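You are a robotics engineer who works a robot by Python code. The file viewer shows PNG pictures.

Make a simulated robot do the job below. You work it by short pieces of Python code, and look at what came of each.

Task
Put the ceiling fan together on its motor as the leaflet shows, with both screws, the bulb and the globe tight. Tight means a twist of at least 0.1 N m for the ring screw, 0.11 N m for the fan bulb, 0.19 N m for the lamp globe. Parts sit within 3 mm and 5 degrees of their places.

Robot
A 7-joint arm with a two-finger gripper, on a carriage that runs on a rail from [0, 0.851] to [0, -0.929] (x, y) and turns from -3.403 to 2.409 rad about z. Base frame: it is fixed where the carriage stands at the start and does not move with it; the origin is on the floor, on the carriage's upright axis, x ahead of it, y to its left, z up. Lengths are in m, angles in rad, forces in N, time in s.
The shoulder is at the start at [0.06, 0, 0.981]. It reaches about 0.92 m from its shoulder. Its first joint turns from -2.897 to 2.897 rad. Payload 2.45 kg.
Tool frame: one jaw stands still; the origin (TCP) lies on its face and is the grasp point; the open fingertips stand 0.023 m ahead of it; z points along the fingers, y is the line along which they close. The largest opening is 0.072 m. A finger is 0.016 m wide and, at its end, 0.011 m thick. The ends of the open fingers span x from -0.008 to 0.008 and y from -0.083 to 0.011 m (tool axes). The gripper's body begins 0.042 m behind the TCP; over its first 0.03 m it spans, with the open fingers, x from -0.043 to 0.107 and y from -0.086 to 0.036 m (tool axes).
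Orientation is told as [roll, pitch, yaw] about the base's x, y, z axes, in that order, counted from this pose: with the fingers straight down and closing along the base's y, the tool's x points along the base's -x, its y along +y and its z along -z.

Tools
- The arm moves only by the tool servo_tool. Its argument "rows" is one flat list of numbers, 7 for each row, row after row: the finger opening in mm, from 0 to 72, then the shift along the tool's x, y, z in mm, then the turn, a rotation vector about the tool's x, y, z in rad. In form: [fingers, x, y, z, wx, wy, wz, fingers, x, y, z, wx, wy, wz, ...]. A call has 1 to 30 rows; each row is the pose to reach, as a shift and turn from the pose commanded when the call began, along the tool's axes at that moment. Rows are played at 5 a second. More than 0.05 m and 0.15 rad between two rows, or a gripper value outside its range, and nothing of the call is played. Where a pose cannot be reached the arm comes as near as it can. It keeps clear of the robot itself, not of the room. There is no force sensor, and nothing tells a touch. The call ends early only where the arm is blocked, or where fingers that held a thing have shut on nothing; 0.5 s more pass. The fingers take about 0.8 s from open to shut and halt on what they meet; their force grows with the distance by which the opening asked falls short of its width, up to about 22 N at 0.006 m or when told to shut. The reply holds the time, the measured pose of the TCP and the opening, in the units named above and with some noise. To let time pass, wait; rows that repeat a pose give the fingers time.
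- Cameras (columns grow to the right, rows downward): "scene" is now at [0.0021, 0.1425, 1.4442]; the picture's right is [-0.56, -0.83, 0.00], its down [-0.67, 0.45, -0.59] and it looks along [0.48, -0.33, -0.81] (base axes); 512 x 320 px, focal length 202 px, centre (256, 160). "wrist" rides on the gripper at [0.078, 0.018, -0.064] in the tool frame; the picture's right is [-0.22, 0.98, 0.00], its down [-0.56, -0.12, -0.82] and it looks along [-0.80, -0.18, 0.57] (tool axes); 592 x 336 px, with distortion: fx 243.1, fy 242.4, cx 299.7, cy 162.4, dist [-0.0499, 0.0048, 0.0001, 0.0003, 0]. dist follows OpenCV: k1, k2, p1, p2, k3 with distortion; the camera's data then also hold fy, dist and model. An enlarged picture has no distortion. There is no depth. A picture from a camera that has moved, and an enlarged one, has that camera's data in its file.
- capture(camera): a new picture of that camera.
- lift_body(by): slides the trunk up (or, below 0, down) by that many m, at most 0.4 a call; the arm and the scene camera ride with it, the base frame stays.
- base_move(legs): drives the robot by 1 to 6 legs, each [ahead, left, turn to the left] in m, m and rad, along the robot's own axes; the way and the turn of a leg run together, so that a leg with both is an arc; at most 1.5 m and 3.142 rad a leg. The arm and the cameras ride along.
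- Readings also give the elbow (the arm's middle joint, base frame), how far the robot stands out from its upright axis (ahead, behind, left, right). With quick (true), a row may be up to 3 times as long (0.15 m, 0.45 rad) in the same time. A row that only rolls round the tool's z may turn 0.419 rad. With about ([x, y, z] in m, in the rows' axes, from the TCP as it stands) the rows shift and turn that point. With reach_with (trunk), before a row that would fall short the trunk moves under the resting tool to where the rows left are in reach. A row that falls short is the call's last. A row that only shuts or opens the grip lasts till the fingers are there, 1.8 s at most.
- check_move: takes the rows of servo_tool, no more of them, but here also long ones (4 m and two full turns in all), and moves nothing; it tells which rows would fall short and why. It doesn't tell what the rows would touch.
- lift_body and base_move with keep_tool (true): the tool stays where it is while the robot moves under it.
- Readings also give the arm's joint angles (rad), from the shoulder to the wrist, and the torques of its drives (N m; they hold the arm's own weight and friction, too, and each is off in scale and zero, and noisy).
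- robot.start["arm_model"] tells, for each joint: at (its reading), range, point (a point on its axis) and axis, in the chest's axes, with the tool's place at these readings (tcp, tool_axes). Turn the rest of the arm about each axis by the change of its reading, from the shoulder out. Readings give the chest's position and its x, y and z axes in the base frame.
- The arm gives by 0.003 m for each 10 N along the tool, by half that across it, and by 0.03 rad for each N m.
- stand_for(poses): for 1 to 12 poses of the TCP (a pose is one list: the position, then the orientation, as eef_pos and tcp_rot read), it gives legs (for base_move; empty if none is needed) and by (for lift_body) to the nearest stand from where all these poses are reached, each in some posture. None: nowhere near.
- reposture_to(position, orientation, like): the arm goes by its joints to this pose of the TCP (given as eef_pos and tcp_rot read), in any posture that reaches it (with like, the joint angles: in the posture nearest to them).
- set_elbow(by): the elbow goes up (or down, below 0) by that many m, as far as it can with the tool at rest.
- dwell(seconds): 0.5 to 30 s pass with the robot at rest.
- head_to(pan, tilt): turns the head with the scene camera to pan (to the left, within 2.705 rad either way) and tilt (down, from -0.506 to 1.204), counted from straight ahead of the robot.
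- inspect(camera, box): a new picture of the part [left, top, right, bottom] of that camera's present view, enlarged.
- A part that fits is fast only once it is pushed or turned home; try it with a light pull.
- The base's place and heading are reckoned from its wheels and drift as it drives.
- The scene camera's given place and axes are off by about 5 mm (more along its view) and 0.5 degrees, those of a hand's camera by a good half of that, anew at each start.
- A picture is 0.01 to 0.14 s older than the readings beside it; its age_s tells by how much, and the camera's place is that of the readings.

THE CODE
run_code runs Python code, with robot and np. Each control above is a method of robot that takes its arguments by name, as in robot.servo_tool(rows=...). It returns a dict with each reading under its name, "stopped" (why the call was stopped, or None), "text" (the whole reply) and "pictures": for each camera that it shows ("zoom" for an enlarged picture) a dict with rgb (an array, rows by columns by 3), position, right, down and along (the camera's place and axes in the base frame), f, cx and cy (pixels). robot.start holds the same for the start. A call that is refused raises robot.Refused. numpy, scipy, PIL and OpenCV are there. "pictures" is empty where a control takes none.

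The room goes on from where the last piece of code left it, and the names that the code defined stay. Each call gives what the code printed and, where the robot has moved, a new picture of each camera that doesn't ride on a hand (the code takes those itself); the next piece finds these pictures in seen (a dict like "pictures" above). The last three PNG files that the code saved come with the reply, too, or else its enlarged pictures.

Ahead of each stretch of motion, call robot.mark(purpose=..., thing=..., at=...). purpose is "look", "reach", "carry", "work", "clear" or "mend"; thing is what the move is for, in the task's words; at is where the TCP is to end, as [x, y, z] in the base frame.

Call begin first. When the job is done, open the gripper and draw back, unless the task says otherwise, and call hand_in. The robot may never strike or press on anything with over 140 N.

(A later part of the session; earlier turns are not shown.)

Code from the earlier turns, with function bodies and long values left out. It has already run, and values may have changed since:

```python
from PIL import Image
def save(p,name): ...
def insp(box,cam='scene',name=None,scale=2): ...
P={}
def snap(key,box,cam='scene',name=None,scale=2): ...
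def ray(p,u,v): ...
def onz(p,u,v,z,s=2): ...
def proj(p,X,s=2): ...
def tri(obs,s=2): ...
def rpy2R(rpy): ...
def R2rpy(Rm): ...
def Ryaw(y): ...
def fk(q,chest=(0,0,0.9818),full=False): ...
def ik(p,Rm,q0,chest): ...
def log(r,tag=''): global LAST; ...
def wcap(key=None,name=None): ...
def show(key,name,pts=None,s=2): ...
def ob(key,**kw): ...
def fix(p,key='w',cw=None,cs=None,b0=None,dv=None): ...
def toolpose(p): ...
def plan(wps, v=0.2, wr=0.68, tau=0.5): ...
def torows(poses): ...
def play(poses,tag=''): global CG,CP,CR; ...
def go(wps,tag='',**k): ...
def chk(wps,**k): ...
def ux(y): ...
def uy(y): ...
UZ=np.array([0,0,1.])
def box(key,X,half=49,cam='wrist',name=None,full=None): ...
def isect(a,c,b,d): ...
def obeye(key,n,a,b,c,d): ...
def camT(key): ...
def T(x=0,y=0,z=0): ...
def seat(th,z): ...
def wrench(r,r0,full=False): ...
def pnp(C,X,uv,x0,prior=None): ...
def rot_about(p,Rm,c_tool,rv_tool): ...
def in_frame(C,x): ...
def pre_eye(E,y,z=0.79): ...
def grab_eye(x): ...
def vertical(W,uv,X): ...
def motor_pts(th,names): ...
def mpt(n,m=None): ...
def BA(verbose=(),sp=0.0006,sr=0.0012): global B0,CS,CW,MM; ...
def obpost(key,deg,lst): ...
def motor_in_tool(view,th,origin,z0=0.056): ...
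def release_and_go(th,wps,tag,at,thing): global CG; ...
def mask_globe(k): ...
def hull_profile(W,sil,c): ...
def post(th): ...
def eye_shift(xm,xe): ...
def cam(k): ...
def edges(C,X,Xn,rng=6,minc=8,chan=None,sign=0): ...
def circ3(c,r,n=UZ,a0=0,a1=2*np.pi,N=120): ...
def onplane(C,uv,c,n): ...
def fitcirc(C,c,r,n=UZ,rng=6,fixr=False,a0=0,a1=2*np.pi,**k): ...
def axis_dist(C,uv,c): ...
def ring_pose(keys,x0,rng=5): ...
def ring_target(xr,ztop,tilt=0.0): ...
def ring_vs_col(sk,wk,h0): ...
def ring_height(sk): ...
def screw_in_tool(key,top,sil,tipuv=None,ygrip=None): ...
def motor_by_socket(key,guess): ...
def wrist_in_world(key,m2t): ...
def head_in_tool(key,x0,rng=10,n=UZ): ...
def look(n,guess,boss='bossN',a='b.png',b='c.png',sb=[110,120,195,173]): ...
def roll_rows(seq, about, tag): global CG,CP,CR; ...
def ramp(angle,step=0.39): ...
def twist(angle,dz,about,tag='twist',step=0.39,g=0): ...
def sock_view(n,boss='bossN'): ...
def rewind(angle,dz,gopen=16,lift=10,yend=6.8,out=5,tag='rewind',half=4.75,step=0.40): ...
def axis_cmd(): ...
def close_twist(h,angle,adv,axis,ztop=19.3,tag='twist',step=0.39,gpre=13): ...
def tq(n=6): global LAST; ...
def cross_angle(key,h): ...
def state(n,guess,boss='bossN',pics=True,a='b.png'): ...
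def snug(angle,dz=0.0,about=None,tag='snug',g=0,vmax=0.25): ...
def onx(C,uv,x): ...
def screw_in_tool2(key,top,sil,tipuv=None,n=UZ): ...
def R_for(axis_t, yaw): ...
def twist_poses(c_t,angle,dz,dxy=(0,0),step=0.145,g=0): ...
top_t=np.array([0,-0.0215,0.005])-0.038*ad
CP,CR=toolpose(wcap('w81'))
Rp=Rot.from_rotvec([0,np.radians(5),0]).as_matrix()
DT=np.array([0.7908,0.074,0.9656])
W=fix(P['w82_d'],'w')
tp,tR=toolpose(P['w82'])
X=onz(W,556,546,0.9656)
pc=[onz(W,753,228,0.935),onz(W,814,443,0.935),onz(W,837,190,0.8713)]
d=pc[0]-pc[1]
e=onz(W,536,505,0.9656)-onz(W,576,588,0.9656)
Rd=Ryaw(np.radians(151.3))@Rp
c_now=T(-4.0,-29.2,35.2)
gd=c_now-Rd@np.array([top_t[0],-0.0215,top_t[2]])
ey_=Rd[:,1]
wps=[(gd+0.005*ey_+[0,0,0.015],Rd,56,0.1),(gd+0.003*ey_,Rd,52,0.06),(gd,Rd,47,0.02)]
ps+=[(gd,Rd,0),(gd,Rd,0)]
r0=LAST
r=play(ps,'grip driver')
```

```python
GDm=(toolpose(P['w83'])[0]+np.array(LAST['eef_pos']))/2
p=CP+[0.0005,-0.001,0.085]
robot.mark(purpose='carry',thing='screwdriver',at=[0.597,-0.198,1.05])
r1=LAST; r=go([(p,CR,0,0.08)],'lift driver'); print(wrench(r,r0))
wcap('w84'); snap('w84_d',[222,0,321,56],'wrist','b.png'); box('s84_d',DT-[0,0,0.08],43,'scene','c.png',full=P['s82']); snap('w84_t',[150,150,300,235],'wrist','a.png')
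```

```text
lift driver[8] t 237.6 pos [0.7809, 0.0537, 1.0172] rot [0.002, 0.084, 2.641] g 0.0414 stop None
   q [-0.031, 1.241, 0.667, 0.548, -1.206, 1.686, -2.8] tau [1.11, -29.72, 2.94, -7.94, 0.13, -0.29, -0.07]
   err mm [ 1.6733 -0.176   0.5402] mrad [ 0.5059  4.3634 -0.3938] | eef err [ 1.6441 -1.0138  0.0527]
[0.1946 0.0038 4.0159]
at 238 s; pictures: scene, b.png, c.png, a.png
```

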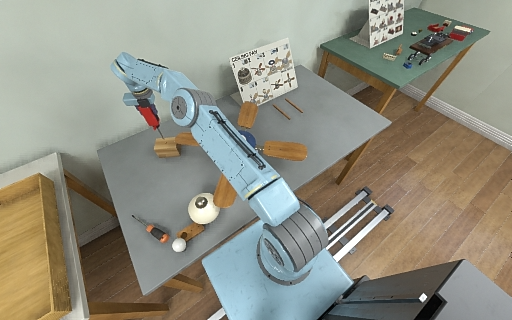

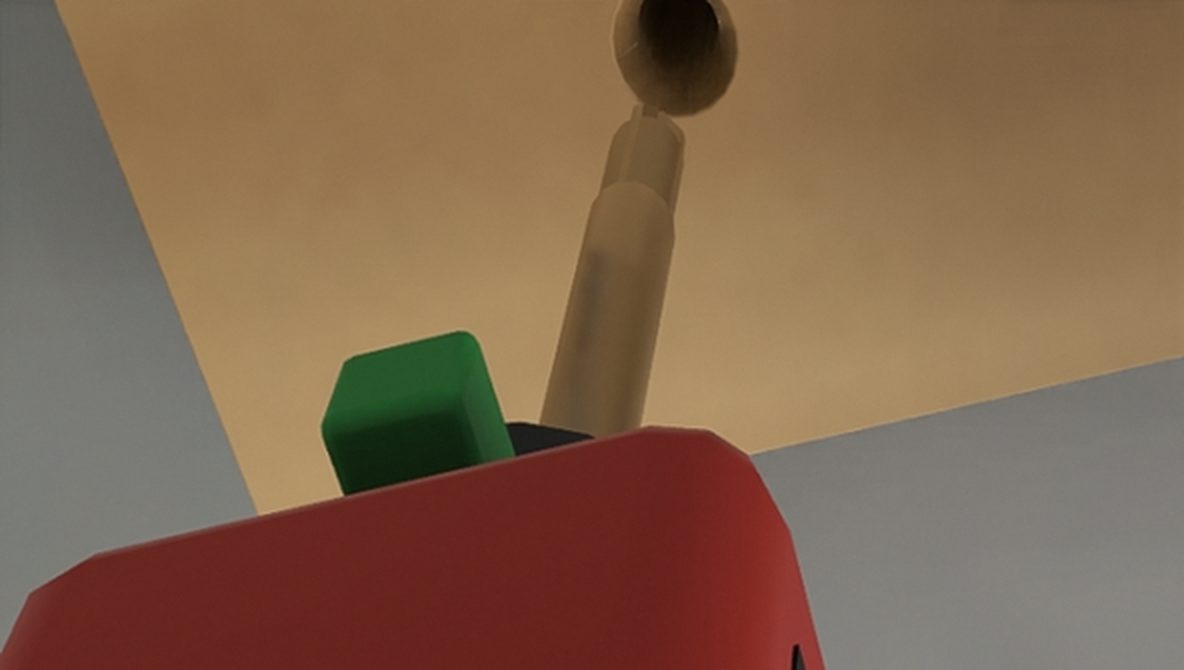

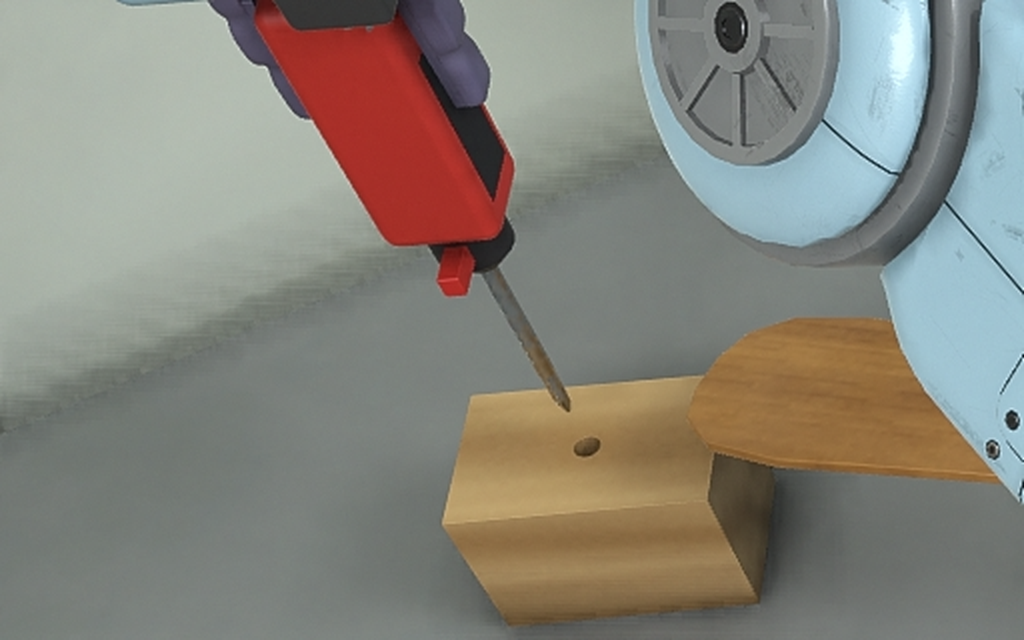

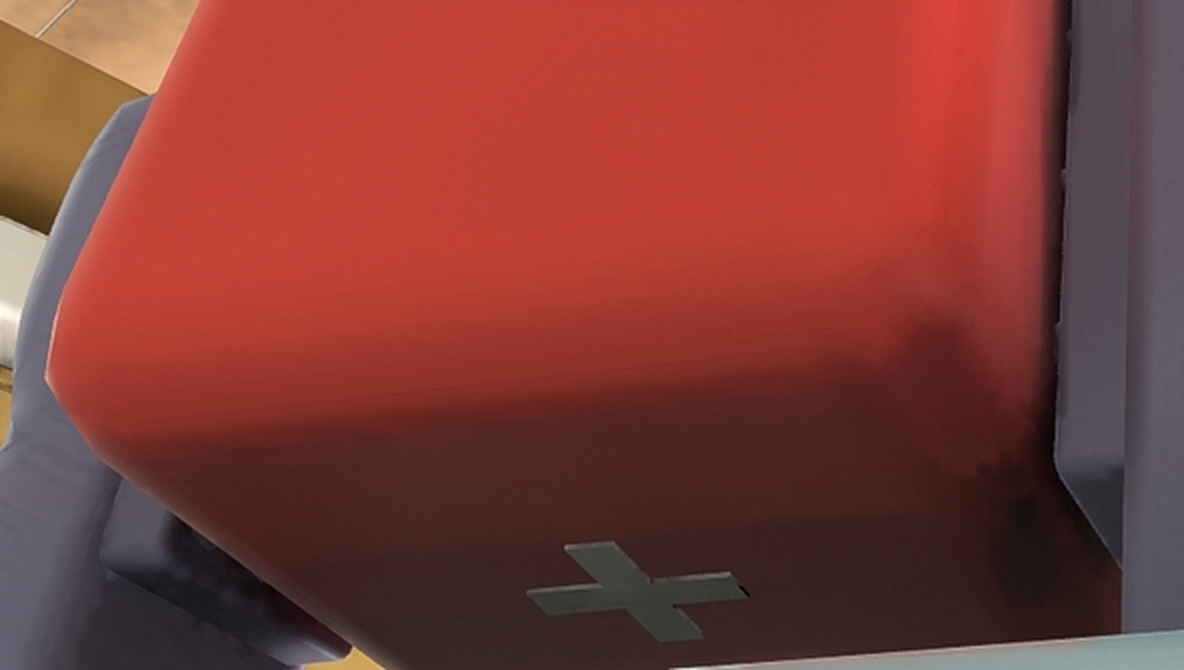

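```python
tp,tR=toolpose(P['w84']); W=fix(P['w84_d'],'w'); S=fix(P['s84_d'],'s')
Hh,e=tri([(W,675,40),(S,587,447)]); print('hole',Hh,e)
for uv in [(657,112),(656,122)]:
    X,e=tri([(W,*uv),(S,569,411)]); print('tip',X,e,1000*tR.T@(X-tp))
C=camT('w84_t'); o,d=ray(C,636/2,592/2); topT=o+d*(-0.0208-o[1])/d[1]; print('top',1000*topT)
C=camT('w84_d')
for uv in [(657,112),(656,122),(644,150),(632,225),(592,420)]:
    o,d=ray(C,uv[0]/2,uv[1]/2); print(uv,1000*(o+d*(-0.0208-o[1])/d[1]))
X,e=tri([(W,657,116),(S,569,411)]); tipD=tR.T@(X-tp); aD=(tipD-topT); print(np.linalg.norm(aD)); aD/=np.linalg.norm(aD); print(aD, tR.T@(-UZ))
Image.fromarray(P['s84_d']['rgb'][170:240,250:330]).resize((960,840),Image.BICUBIC).save('a.png')
```

```text
hole [0.7911 0.0726 0.8095] [np.float64(0.16), np.float64(0.16)]
tip [0.7917 0.0719 0.8308] [np.float64(0.18), np.float64(0.18)] [-14.3944 -20.7323 186.3483]
tip [0.7913 0.0721 0.8312] [np.float64(0.04), np.float64(0.04)] [-14.8275 -20.7234 185.8201]
top [  1.882  -20.8    -32.4788]
(657, 112) [-14.8779 -20.8    187.7845]
(656, 122) [-14.9245 -20.8    186.0201]
(644, 150) [-13.3093 -20.8    177.0307]
(632, 225) [-12.8765 -20.8    163.0812]
(592, 420) [-10.4967 -20.8    128.6282]
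0.21922410277170823
[-0.0751  0.0004  0.9972] [-0.0831 -0.0017  0.9965]
at 238 s; pictures: a.png
```

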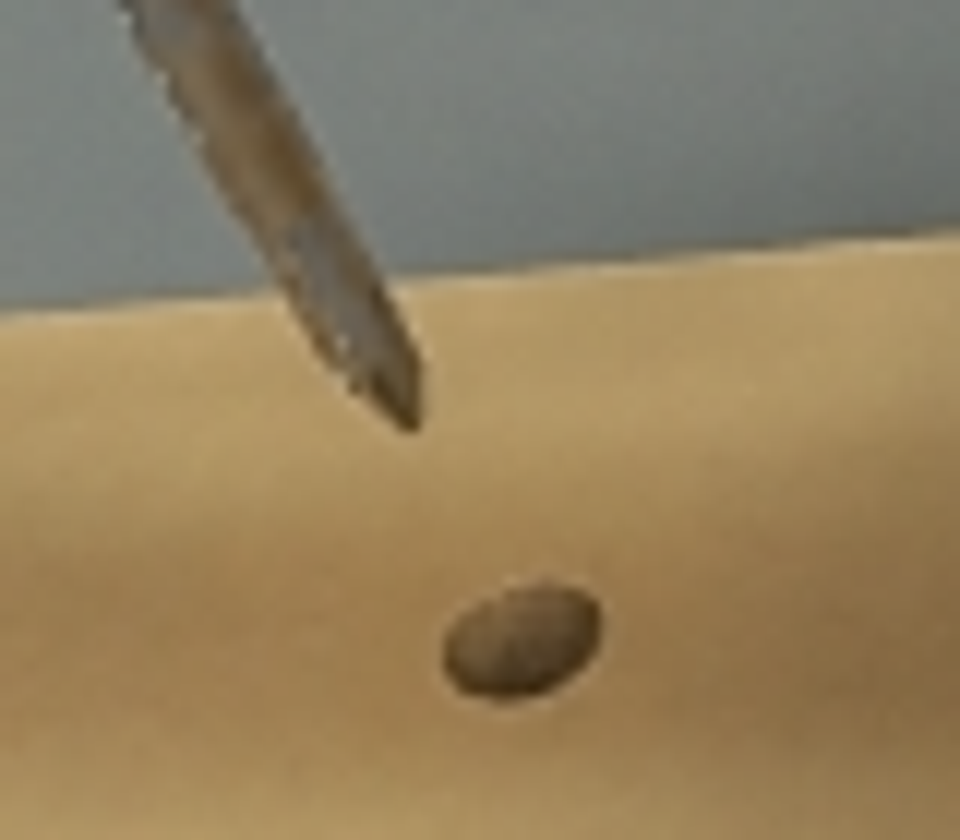

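```python
tipD=np.array([-0.0147,-0.0208,0.1865]); aD=np.array([-0.076,0,0.997]); aD/=np.linalg.norm(aD); HOLE=Hh.copy()
Rv=R_for(aD,np.radians(100)); SF=np.array([0.597,-0.199,0.8731])
pv=SF+[0,0,0.010]-Rv@tipD
wps=[(CP+[-0.008,0,0.045],CR,0,0.12),(pv+[0.012,0.016,0.028],Rv,0,0.18),(pv,Rv,0,0.06)]
t_=chk(wps)
if 'every row' in t_:
    robot.mark(purpose='carry',thing='screwdriver',at=pv.tolist())
    r=go(wps,'driver to far screw')
    wcap('w85','a.png'); snap('w85_d',[222,0,321,56],'wrist','b.png'); box('s85_m',mpt('sock'),43,'scene','c.png',full=P['s82'])
```

```text
16 rows; every row is in reach
driver to far screw[16] t 241.0 pos [0.5758, -0.2049, 1.0709] rot [0.003, 0.073, 1.748] g 0.0414 stop None
   q [0.754, 0.712, 0.803, 1.653, -1.0, 1.22, -1.824] tau [0.89, -19.28, 3.9, -7.84, -0.18, -0.25, -0.05]
   err mm [-0.0418 -2.1794  0.1511] mrad [2.7845 3.56   2.9024] | eef err [-0.7997 -1.8135  0.7222]
at 241 s; pictures: scene, a.png, b.png, c.png
```

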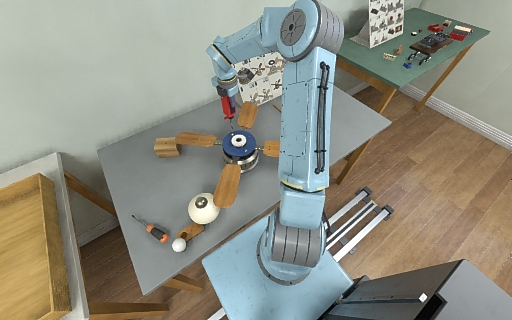

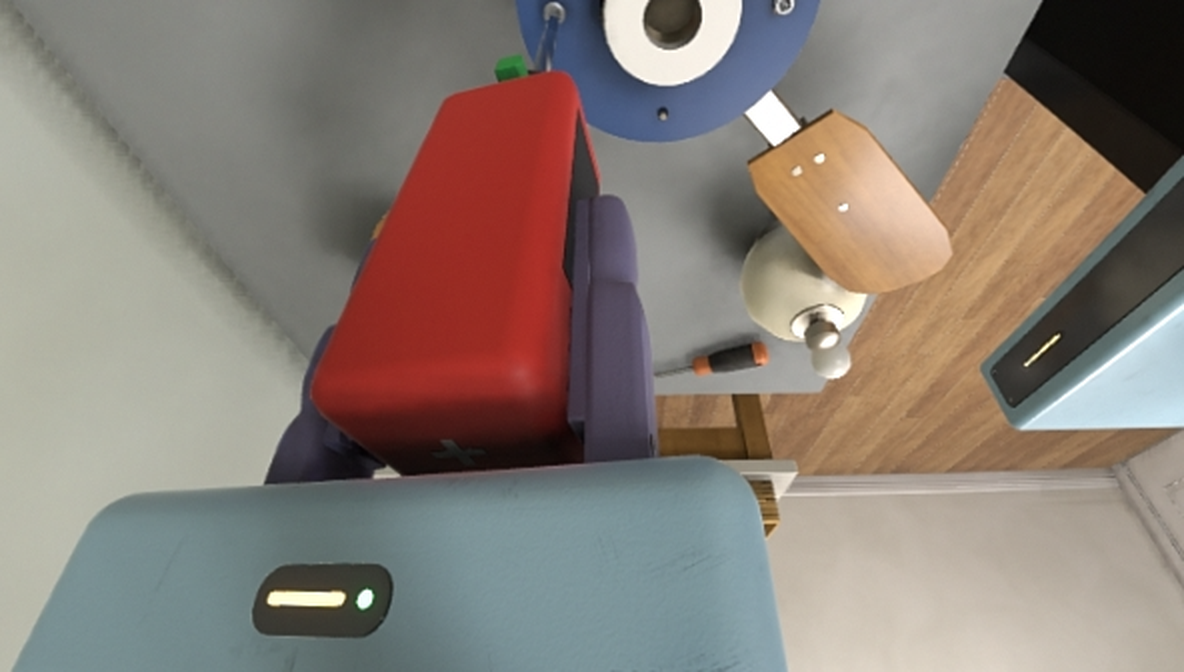

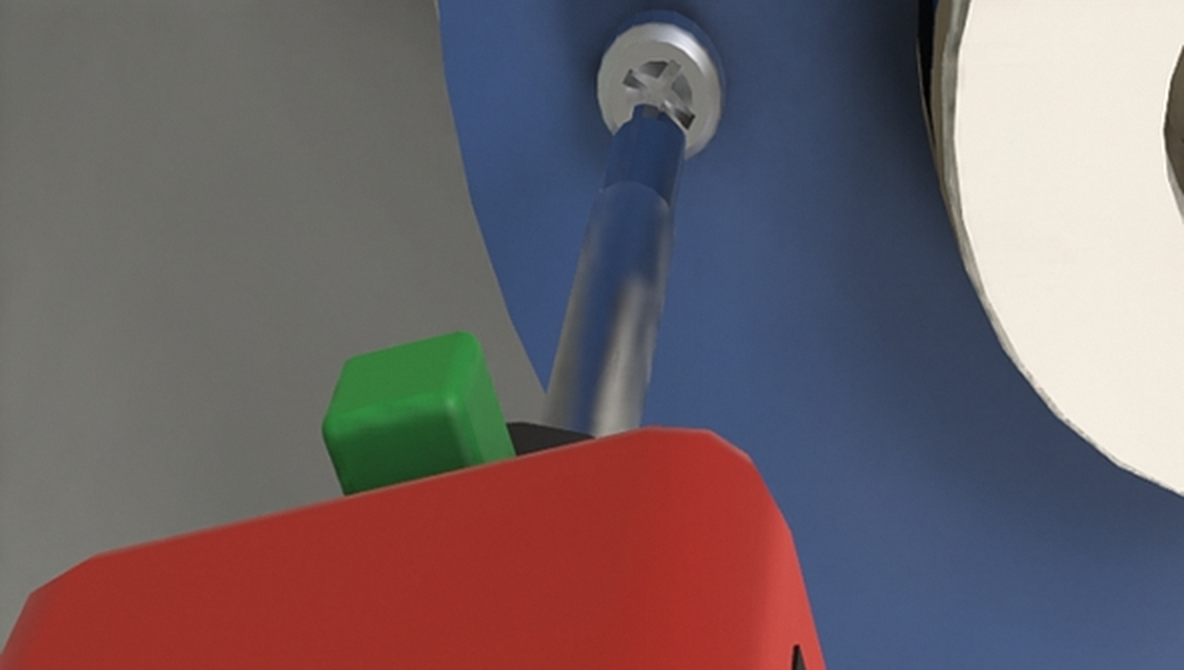

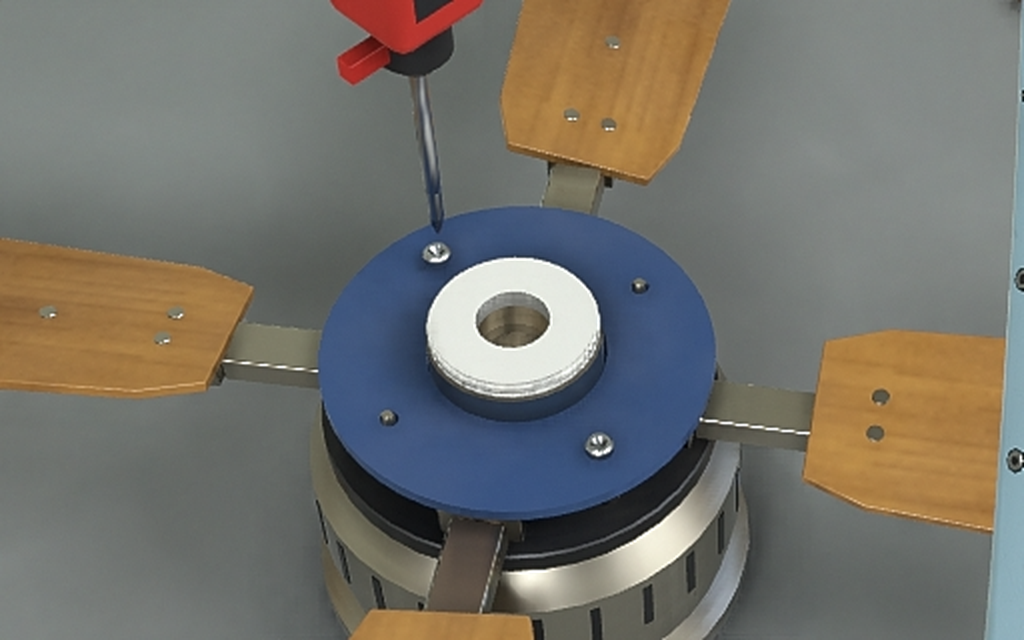

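```python
def drv_view(n,guess,pics=True):
    wcap(f'w{n}'); snap(f'w{n}_d',[222,0,321,56],'wrist','b.png' if pics else None); box(f's{n}_m',mpt('sock'),43,'scene','c.png' if pics else None,full=P['s82'])
def drv_off(n,wuv,z):
    W=fix(P[f'w{n}_d'],'w'); tp,tR=toolpose(P[f'w{n}_d']); X=onz(W,*wuv,z); t_=tp+tR@tipD; print('screw',X,'tip',t_,'screw-tip',1000*(X-t_)); return X-t_
W=fix(P['w85_d'],'w'); S=fix(P['s85_m'],'s')
A_,e=tri([(W,659,95),(S,436,251)]); B_,e2=tri([(W,657,116),(S,438,233.5)]); print(A_,e,B_,e2,1000*(A_-B_))
c,r_,nn,md,uv=fitcirc(W,A_,0.00434,rng=3,minc=3); print(c,r_,nn,md,proj(W,c))
drv_off(85,(659,95),0.8731)
print(fitcirc(S,mpt('sock'),0.014,rng=4,fixr=True)[:4], onz(S,598,443,0.869))
Image.fromarray(P['s85_m']['rgb'][90:145,185:255]).resize((980,770),Image.BICUBIC).save('a.png')
Image.fromarray(P['w85_d']['rgb'][0:110,270:390]).resize((960,880),Image.BICUBIC).save('b.png')
```

```text
[ 0.5972 -0.1986  0.8726] [np.float64(0.38), np.float64(0.38)] [ 0.5965 -0.2001  0.8822] [np.float64(0.33), np.float64(0.33)] [ 0.7338  1.4926 -9.588 ]
[ 0.597  -0.1986  0.8726] 0.004372379974252399 70 0.045386383040303596 [[658.7571  98.8251]]
screw [ 0.5969 -0.199   0.8731] tip [ 0.5963 -0.2006  0.8832] screw-tip [  0.6264   1.5697 -10.0919]
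(array([ 0.54  , -0.1983,  0.8851]), 0.014, 120, 0.0891443378258647) [ 0.483  -0.1979  0.869 ]
at 241 s; pictures: a.png, b.png
```

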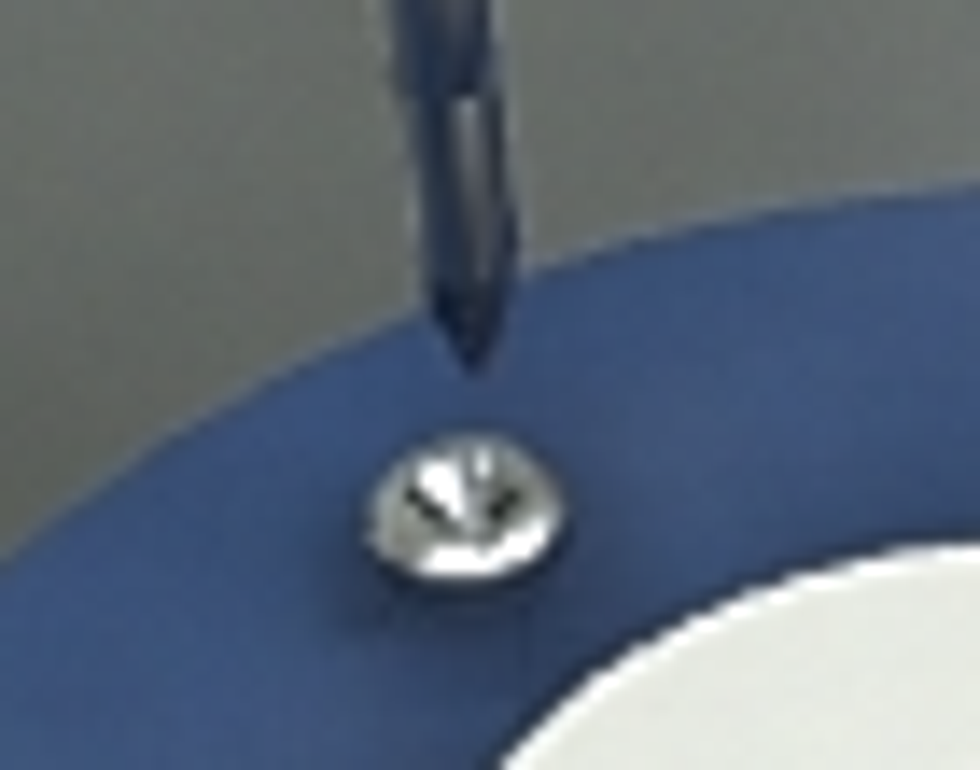

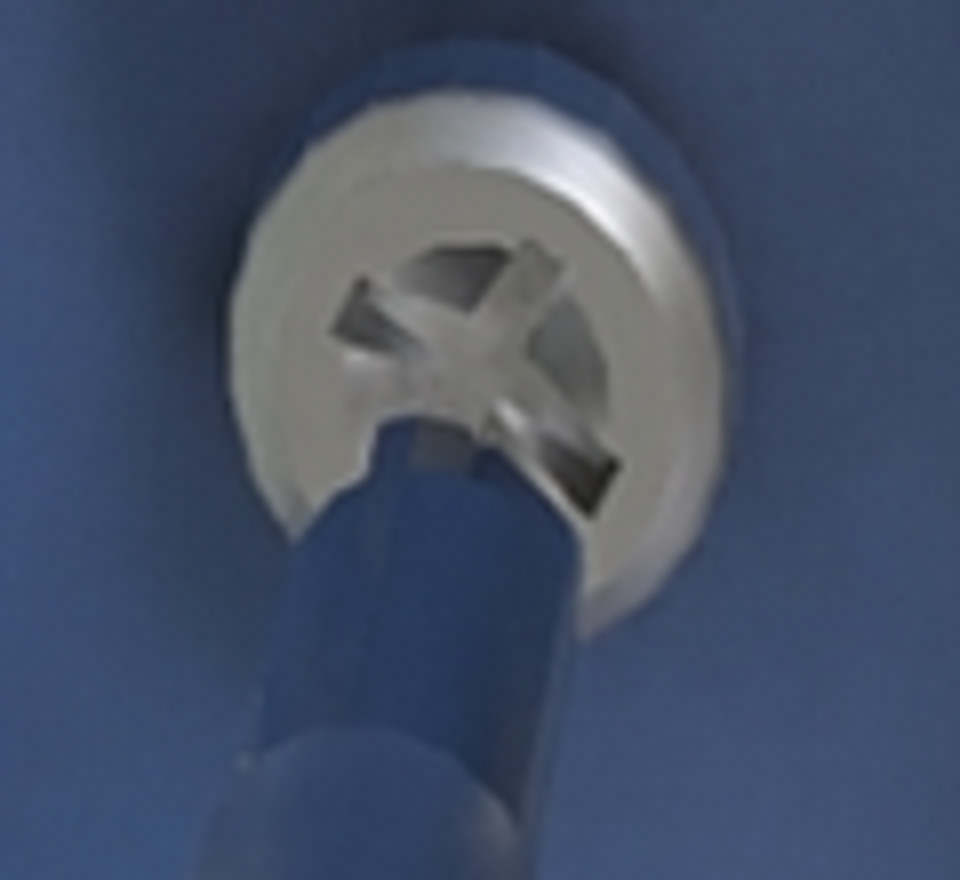

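```python
r0=LAST
p=CP+np.array([0.3,1.0,-10.0])/1000
robot.mark(purpose='work',thing='ring screw',at=(p-[0,0,0.007]).tolist())
r=go([(p,CR,0,0.02)],'bit down',tau=0.4); print(wrench(r,r0))
drv_view(86,None)
Image.fromarray(P['s86_m']['rgb'][90:145,185:255]).resize((980,770),Image.BICUBIC).save('c.png')
```

```text
bit down[5] t 242.3 pos [0.5784, -0.2024, 1.0606] rot [0.003, 0.073, 1.748] g 0.0414 stop None
   q [0.745, 0.724, 0.794, 1.66, -1.007, 1.199, -1.803] tau [0.96, -19.89, 4.4, -7.22, -0.1, -0.26, -0.07]
   err mm [ 1.5953 -1.2449  1.9831] mrad [1.853  3.0812 2.8572] | eef err [ 1.5003 -0.3135  0.4222]
[-0.252   0.6698  0.1269]
at 242 s; pictures: scene, b.png, c.png
```

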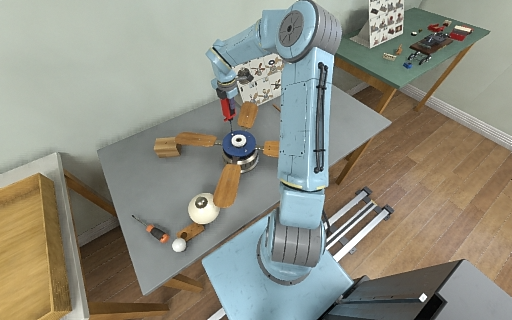

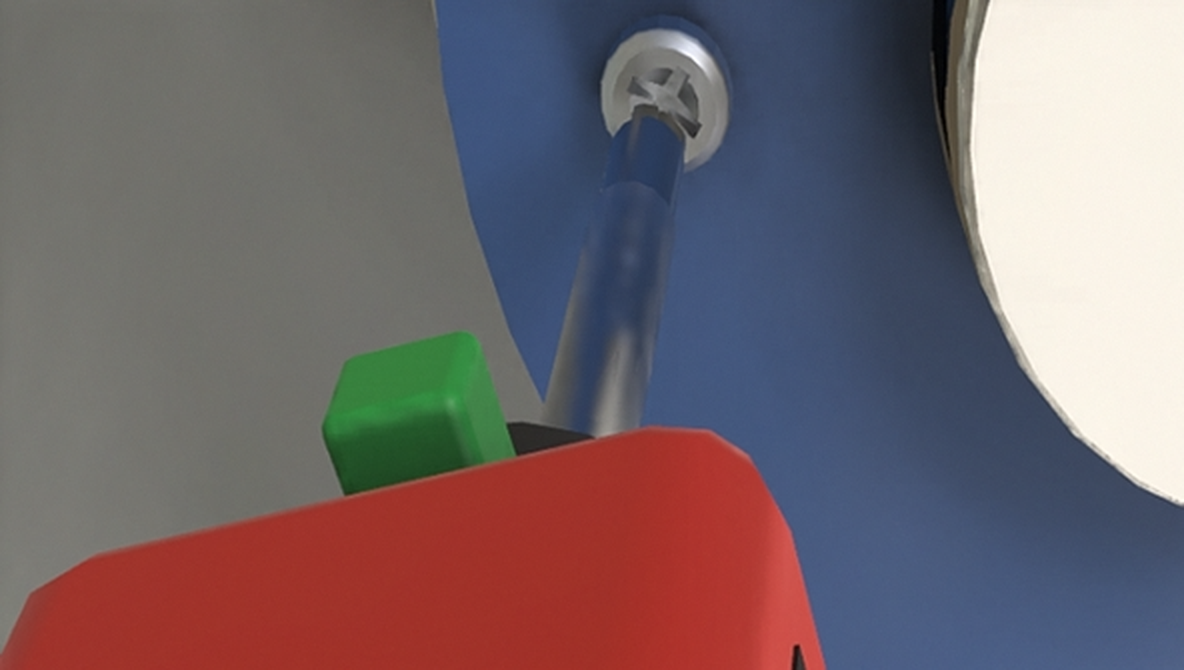

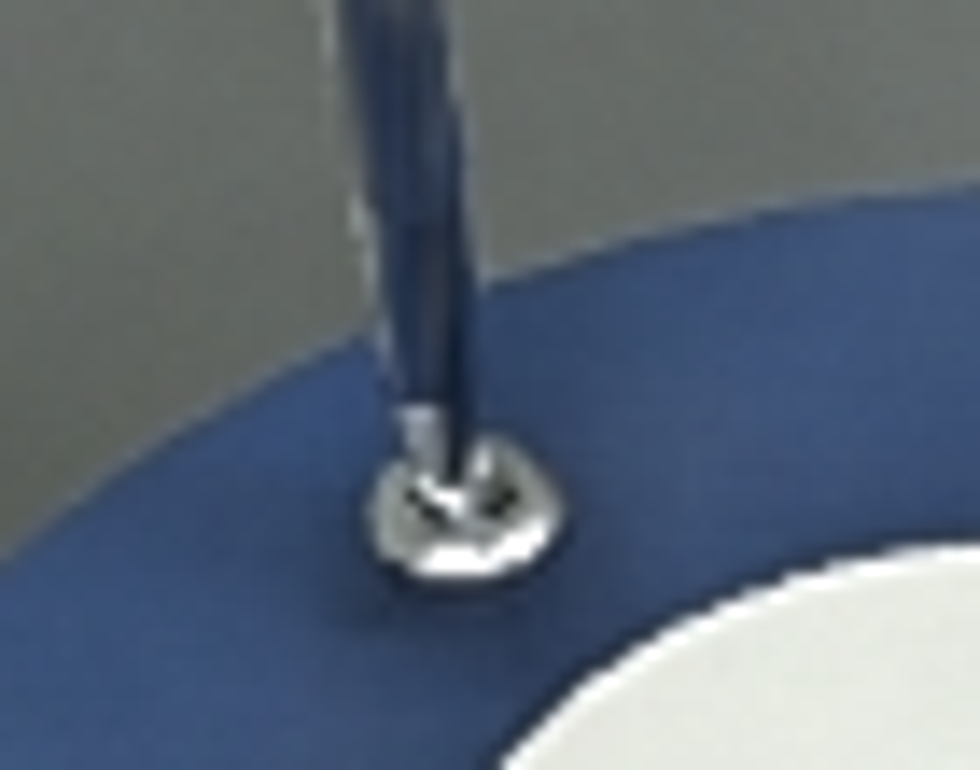

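```python
r0=LAST
p=CP+np.array([-0.5,-0.4,-6.5])/1000
r=go([(p,CR,0,0.015)],'bit press',tau=0.3); print(wrench(r,r0))
drv_view(87,None)
Image.fromarray(P['s87_m']['rgb'][90:145,185:255]).resize((980,770),Image.BICUBIC).save('c.png')
```

```text
bit press[4] t 243.4 pos [0.578, -0.2043, 1.0584] rot [0.004, 0.069, 1.748] g 0.0414 stop None
   q [0.745, 0.731, 0.791, 1.66, -1.007, 1.196, -1.803] tau [0.91, -16.93, 3.27, -6.24, -0.22, -0.42, -0.09]
   err mm [ 1.8799 -1.4026  3.533 ] mrad [6.6881 6.597  3.7706] | eef err [ 1.6003 -1.8135  4.7222]
[ 1.1033 -0.6653 -6.0194]
at 243 s; pictures: scene, b.png, c.png
```

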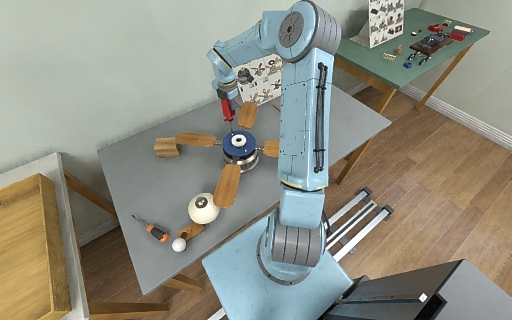

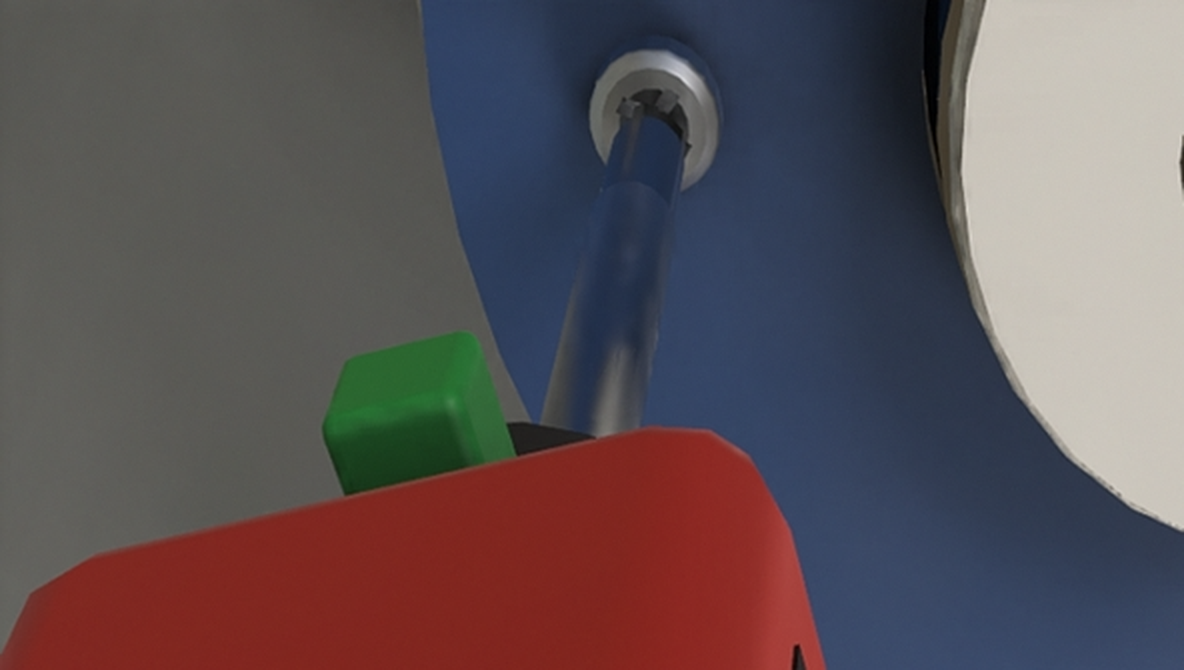

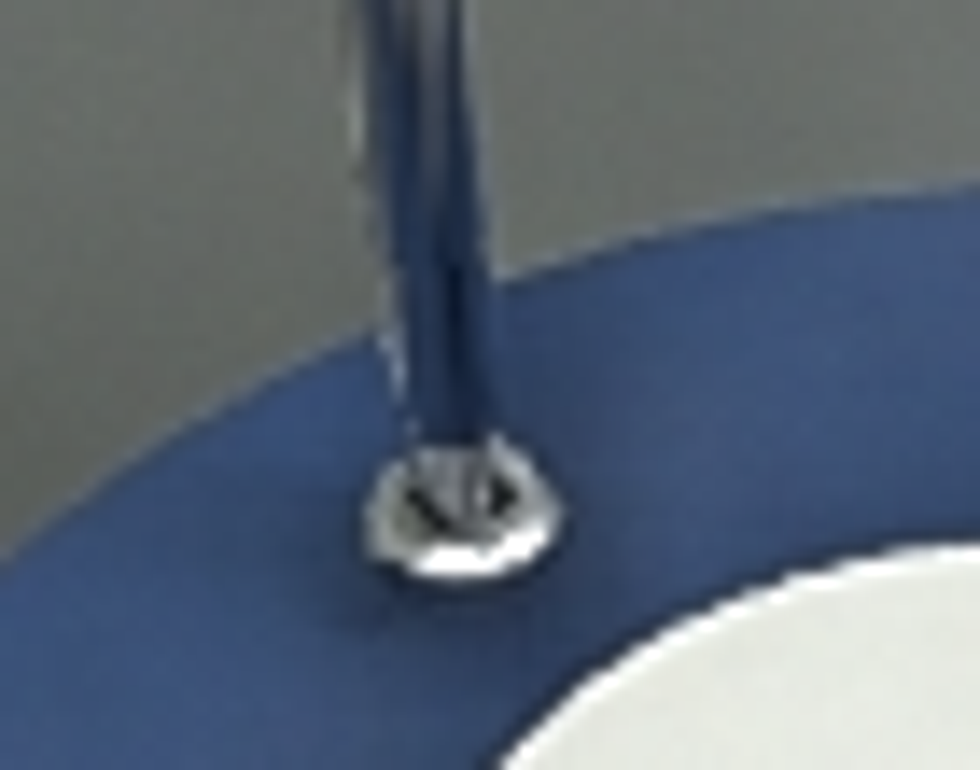

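```python
def film(n=4,name='a.png',dw=0):
    global LAST
    ims=[]
    for i in range(n):
        if dw: LAST=robot.dwell(seconds=dw); print(LAST['time'],LAST['eef_pos'],LAST['tcp_rot'],LAST['joint torques'])
        r_=robot.inspect(camera='wrist',box=[222,0,321,56]); ims.append(r_['pictures']['zoom']['rgb'][0:130,280:375]); print(r_.get('time'),end=' ')
    im=Image.fromarray(np.concatenate(ims,1)); im.resize((im.width*4,im.height*4),Image.BICUBIC).save(name)
film(4)
```

```text
None None None None
at 243 s; pictures: a.png
```

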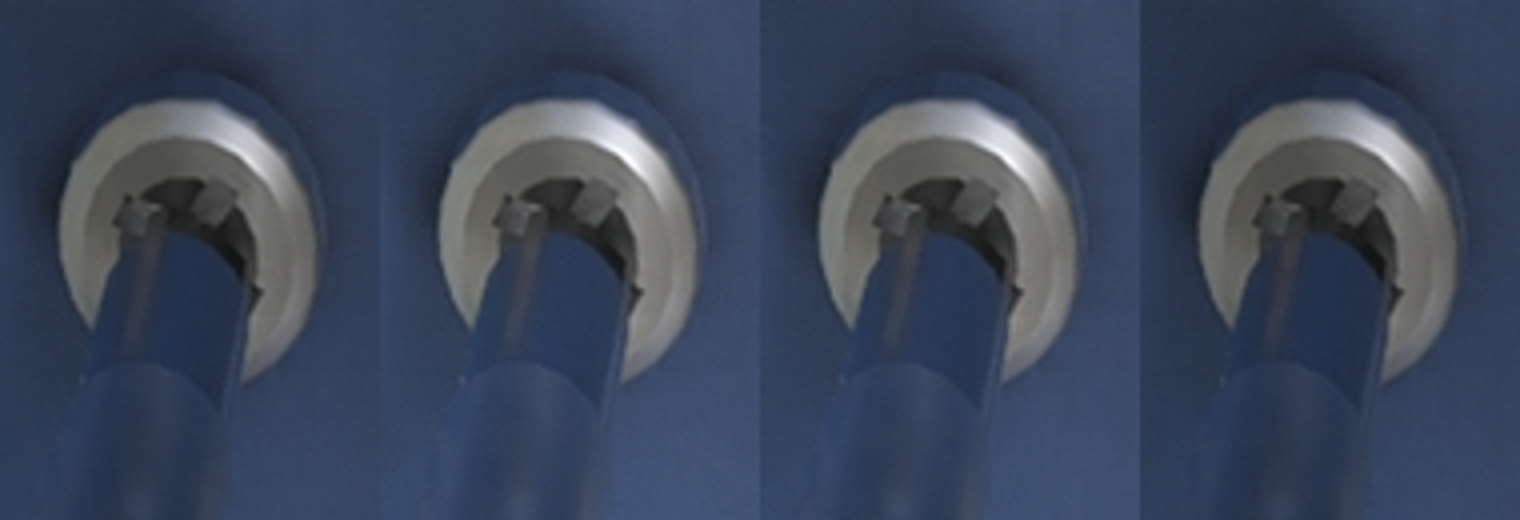

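```python
film(2,dw=0.5); print(wrench(LAST,r0))
```

```text
243.9 [0.5779, -0.2043, 1.0582] [0.004, 0.069, 1.748] [1.23, -17.57, 3.32, -5.4, -0.18, -0.45, -0.02]
None 244.9 [0.5777, -0.2041, 1.0579] [0.002, 0.071, 1.748] [1.08, -17.49, 3.57, -6.22, -0.15, -0.42, -0.03]
None [ 0.9407 -0.3461 -5.2111]
at 245 s; pictures: scene, a.png
```

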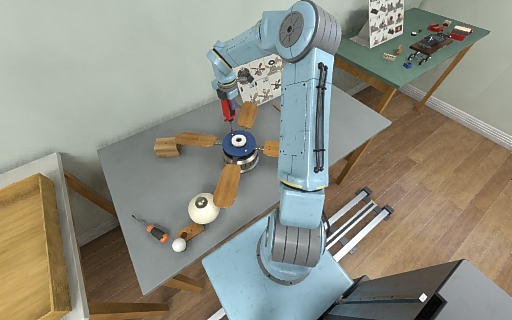

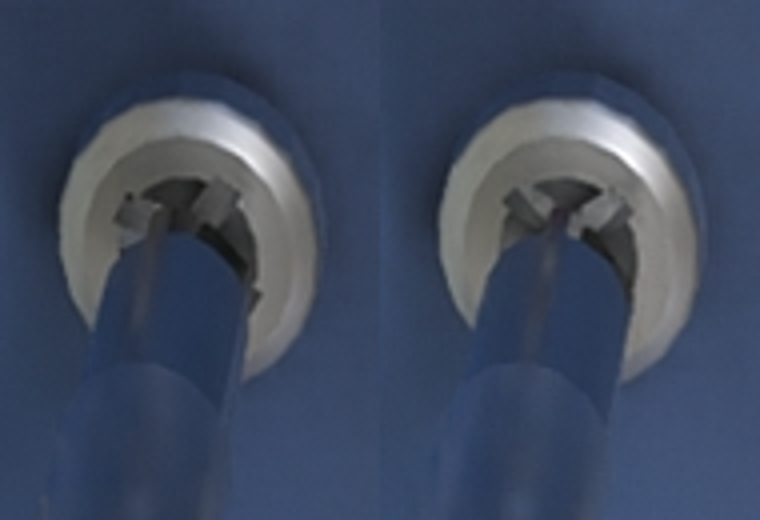

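```python
p=CP+np.array([0.3,-0.4,-5.5])/1000
robot.mark(purpose='work',thing='ring screw',at=p.tolist())
r=go([(p,CR,0,0.0022)],'drive s2',tau=0.1); print(wrench(r,r0))
film(3,dw=0.5); print(wrench(LAST,r0))
drv_view(88,None)
```

```text
drive s2[14] t 248.9 pos [0.5761, -0.2034, 1.0539] rot [0.001, 0.074, 1.751] g 0.0414 stop None
   q [0.742, 0.733, 0.787, 1.67, -1.011, 1.178, -1.787] tau [0.63, -14.9, 2.79, -5.14, 0.02, -0.38, -0.09]
   err mm [ 0.8787 -0.7012  3.9289] mrad [2.5362 4.3362 1.9053] | eef err [-0.5997 -0.5135  5.7222]
[  0.9428   0.1247 -10.1468]
249.9 [0.5767, -0.204, 1.0513] [0.0, 0.073, 1.759] [1.04, -15.19, 3.52, -5.31, 0.28, -0.4, 0.2]
None 250.8 [0.5769, -0.2038, 1.0512] [0.003, 0.077, 1.766] [0.99, -15.89, 2.63, -5.38, 0.45, -0.01, 0.38]
None 251.3 [0.577, -0.2038, 1.0512] [0.001, 0.076, 1.762] [1.26, -15.78, 3.04, -5.49, 0.4, -0.12, 0.34]
None [-0.78    0.8869 -7.5774]
at 251 s; pictures: scene, a.png, b.png, c.png
```

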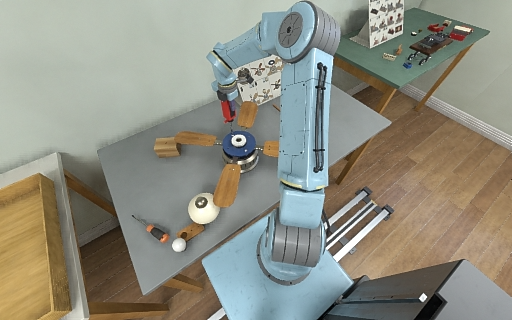

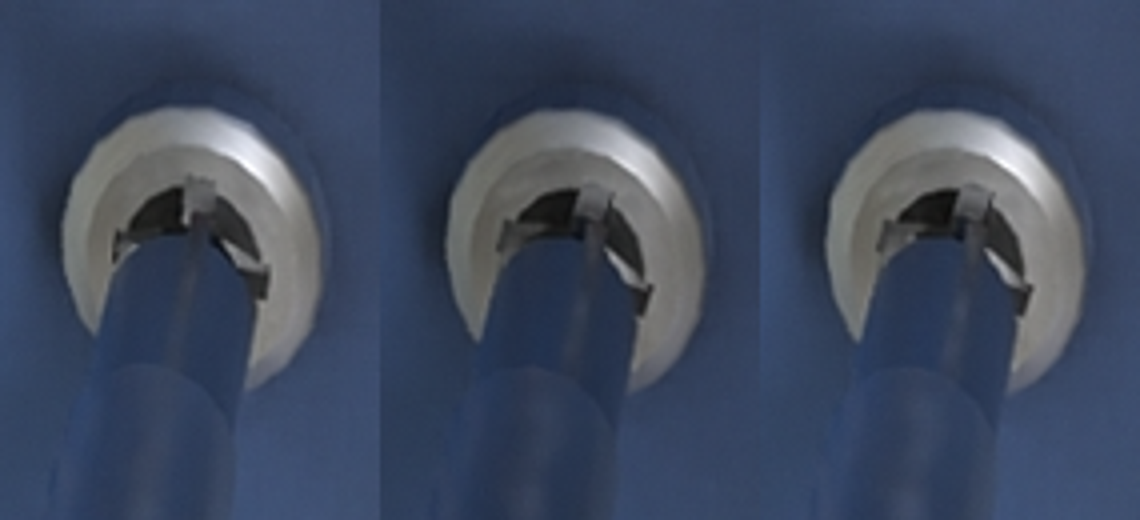

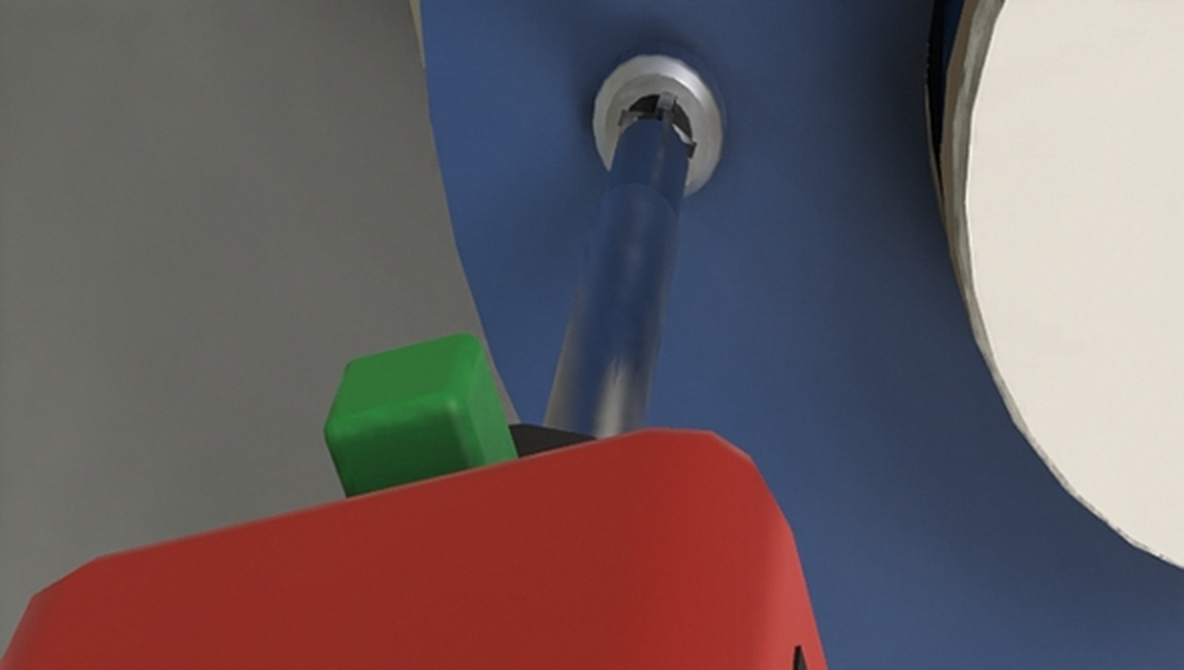

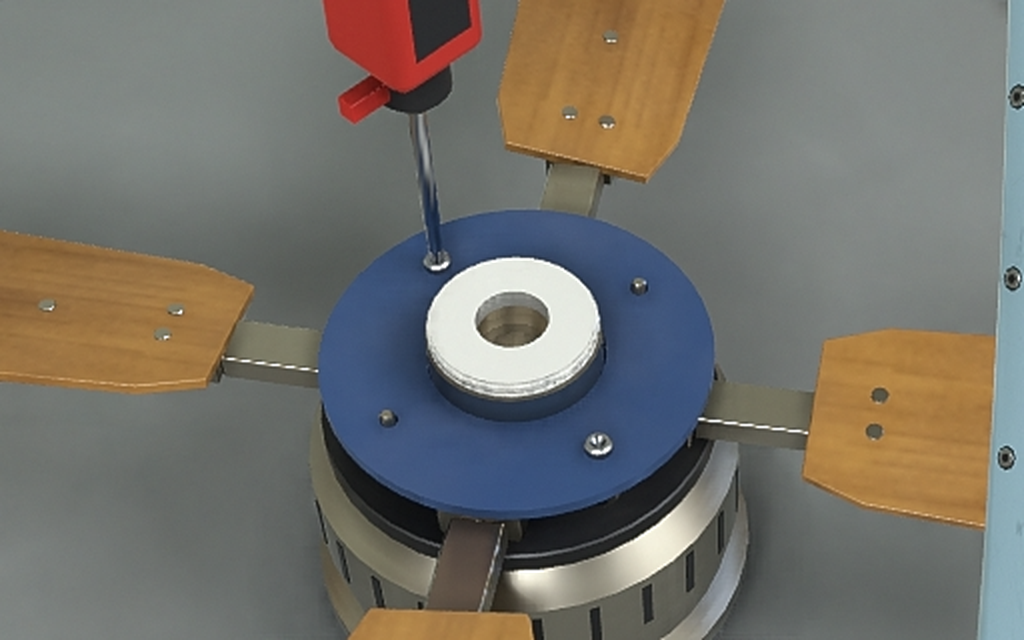

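```python
SN=np.array([0.483,-0.1981,0.869]); Rv2=CR.copy()
pn=SN+[0,0,0.003]-Rv2@tipD
robot.mark(purpose='carry',thing='screwdriver',at=pn.tolist())
zt_=0.905-(Rv2@tipD)[2]
wps=[(CP+[0,0,0.015],CR,0,0.05),(np.r_[CP[:2],zt_],CR,0,0.12),(np.r_[pn[:2],zt_],CR,0,0.12),(pn,CR,0,0.05)]
ps=plan(wps,tau=0.4); print(np.array([p_+R_@tipD for p_,R_,g_ in ps]))
r=play(ps,'driver to near screw')
drv_view(89,None)
```

```text
[[ 0.5971 -0.1988  0.8637]
 [ 0.5971 -0.1988  0.8723]
 [ 0.5968 -0.1988  0.8877]
 [ 0.5882 -0.1987  0.9015]
 [ 0.568  -0.1986  0.905 ]
 [ 0.5442 -0.1985  0.905 ]
 [ 0.5216 -0.1983  0.905 ]
 [ 0.4987 -0.1982  0.9047]
 [ 0.4853 -0.1981  0.9003]
 [ 0.483  -0.1981  0.8915]
 [ 0.483  -0.1981  0.8821]
 [ 0.483  -0.1981  0.8746]
 [ 0.483  -0.1981  0.872 ]]
driver to near screw[13] t 254.2 pos [0.4651, -0.2017, 1.0602] rot [0.002, 0.073, 1.74] g 0.0414 stop None
   q [0.965, 0.518, 0.869, 2.061, -0.904, 0.949, -1.707] tau [1.29, -15.01, 3.15, -6.83, -0.04, -0.23, -0.06]
   err mm [ 1.8091 -0.693   1.4861] mrad [ 3.0883  0.7929 -4.4945] | eef err [2.5003 0.4865 1.1222]
at 254 s; pictures: scene, b.png, c.png
```

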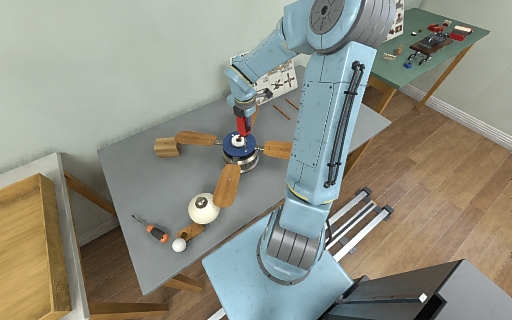

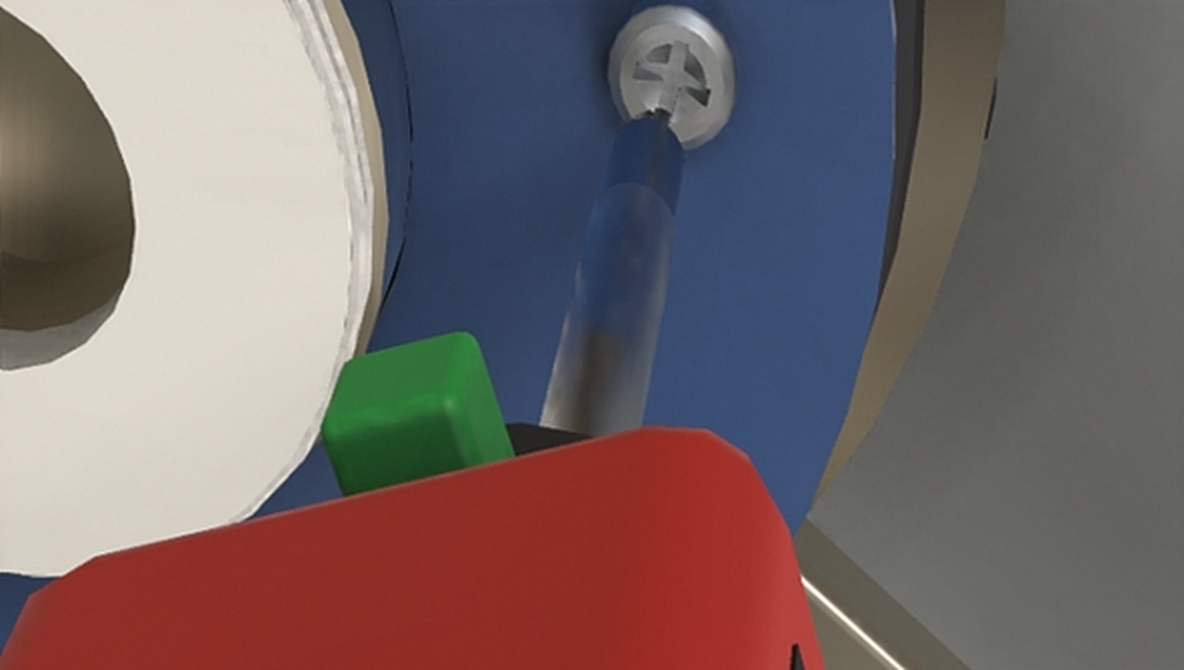

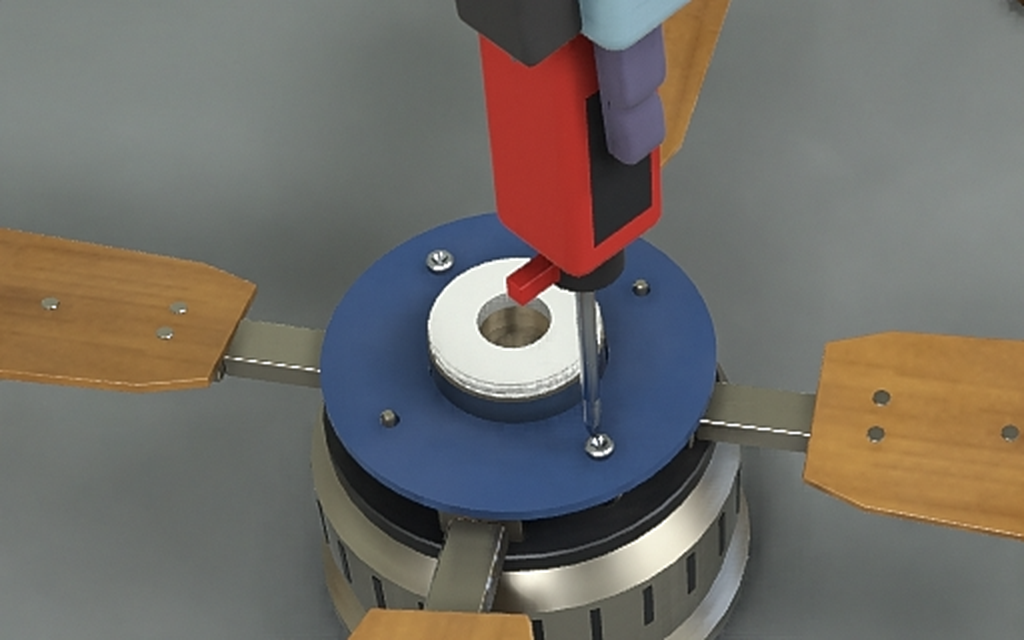

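```python
tipD=tipD-0.0004*aD
d=drv_off(89,(671,82),0.869)
p=CP+np.r_[d[:2]*0.8,d[2]+0.0003]
robot.mark(purpose='work',thing='ring screw',at=(p-[0,0,0.004]).tolist())
r=go([(p,CR,0,0.015)],'bit down',tau=0.3); r0=LAST
drv_view(90,None)
Image.fromarray(P['s90_m']['rgb'][185:240,262:332]).resize((980,770),Image.BICUBIC).save('c.png')
```

```text
screw [ 0.4836 -0.1994  0.869 ] tip [ 0.4847 -0.1983  0.8739] screw-tip [-1.0854 -1.0686 -4.8833]
bit down[4] t 255.4 pos [0.4632, -0.2037, 1.0548] rot [0.002, 0.073, 1.74] g 0.0414 stop None
   q [0.963, 0.525, 0.859, 2.066, -0.911, 0.935, -1.695] tau [1.2, -14.81, 3.39, -7.06, -0.01, -0.15, -0.11]
   err mm [ 1.7227 -1.2769  0.9313] mrad [ 3.97    1.7408 -4.6489] | eef err [ 1.4687 -0.6586  0.3055]
at 255 s; pictures: scene, b.png, c.png
```

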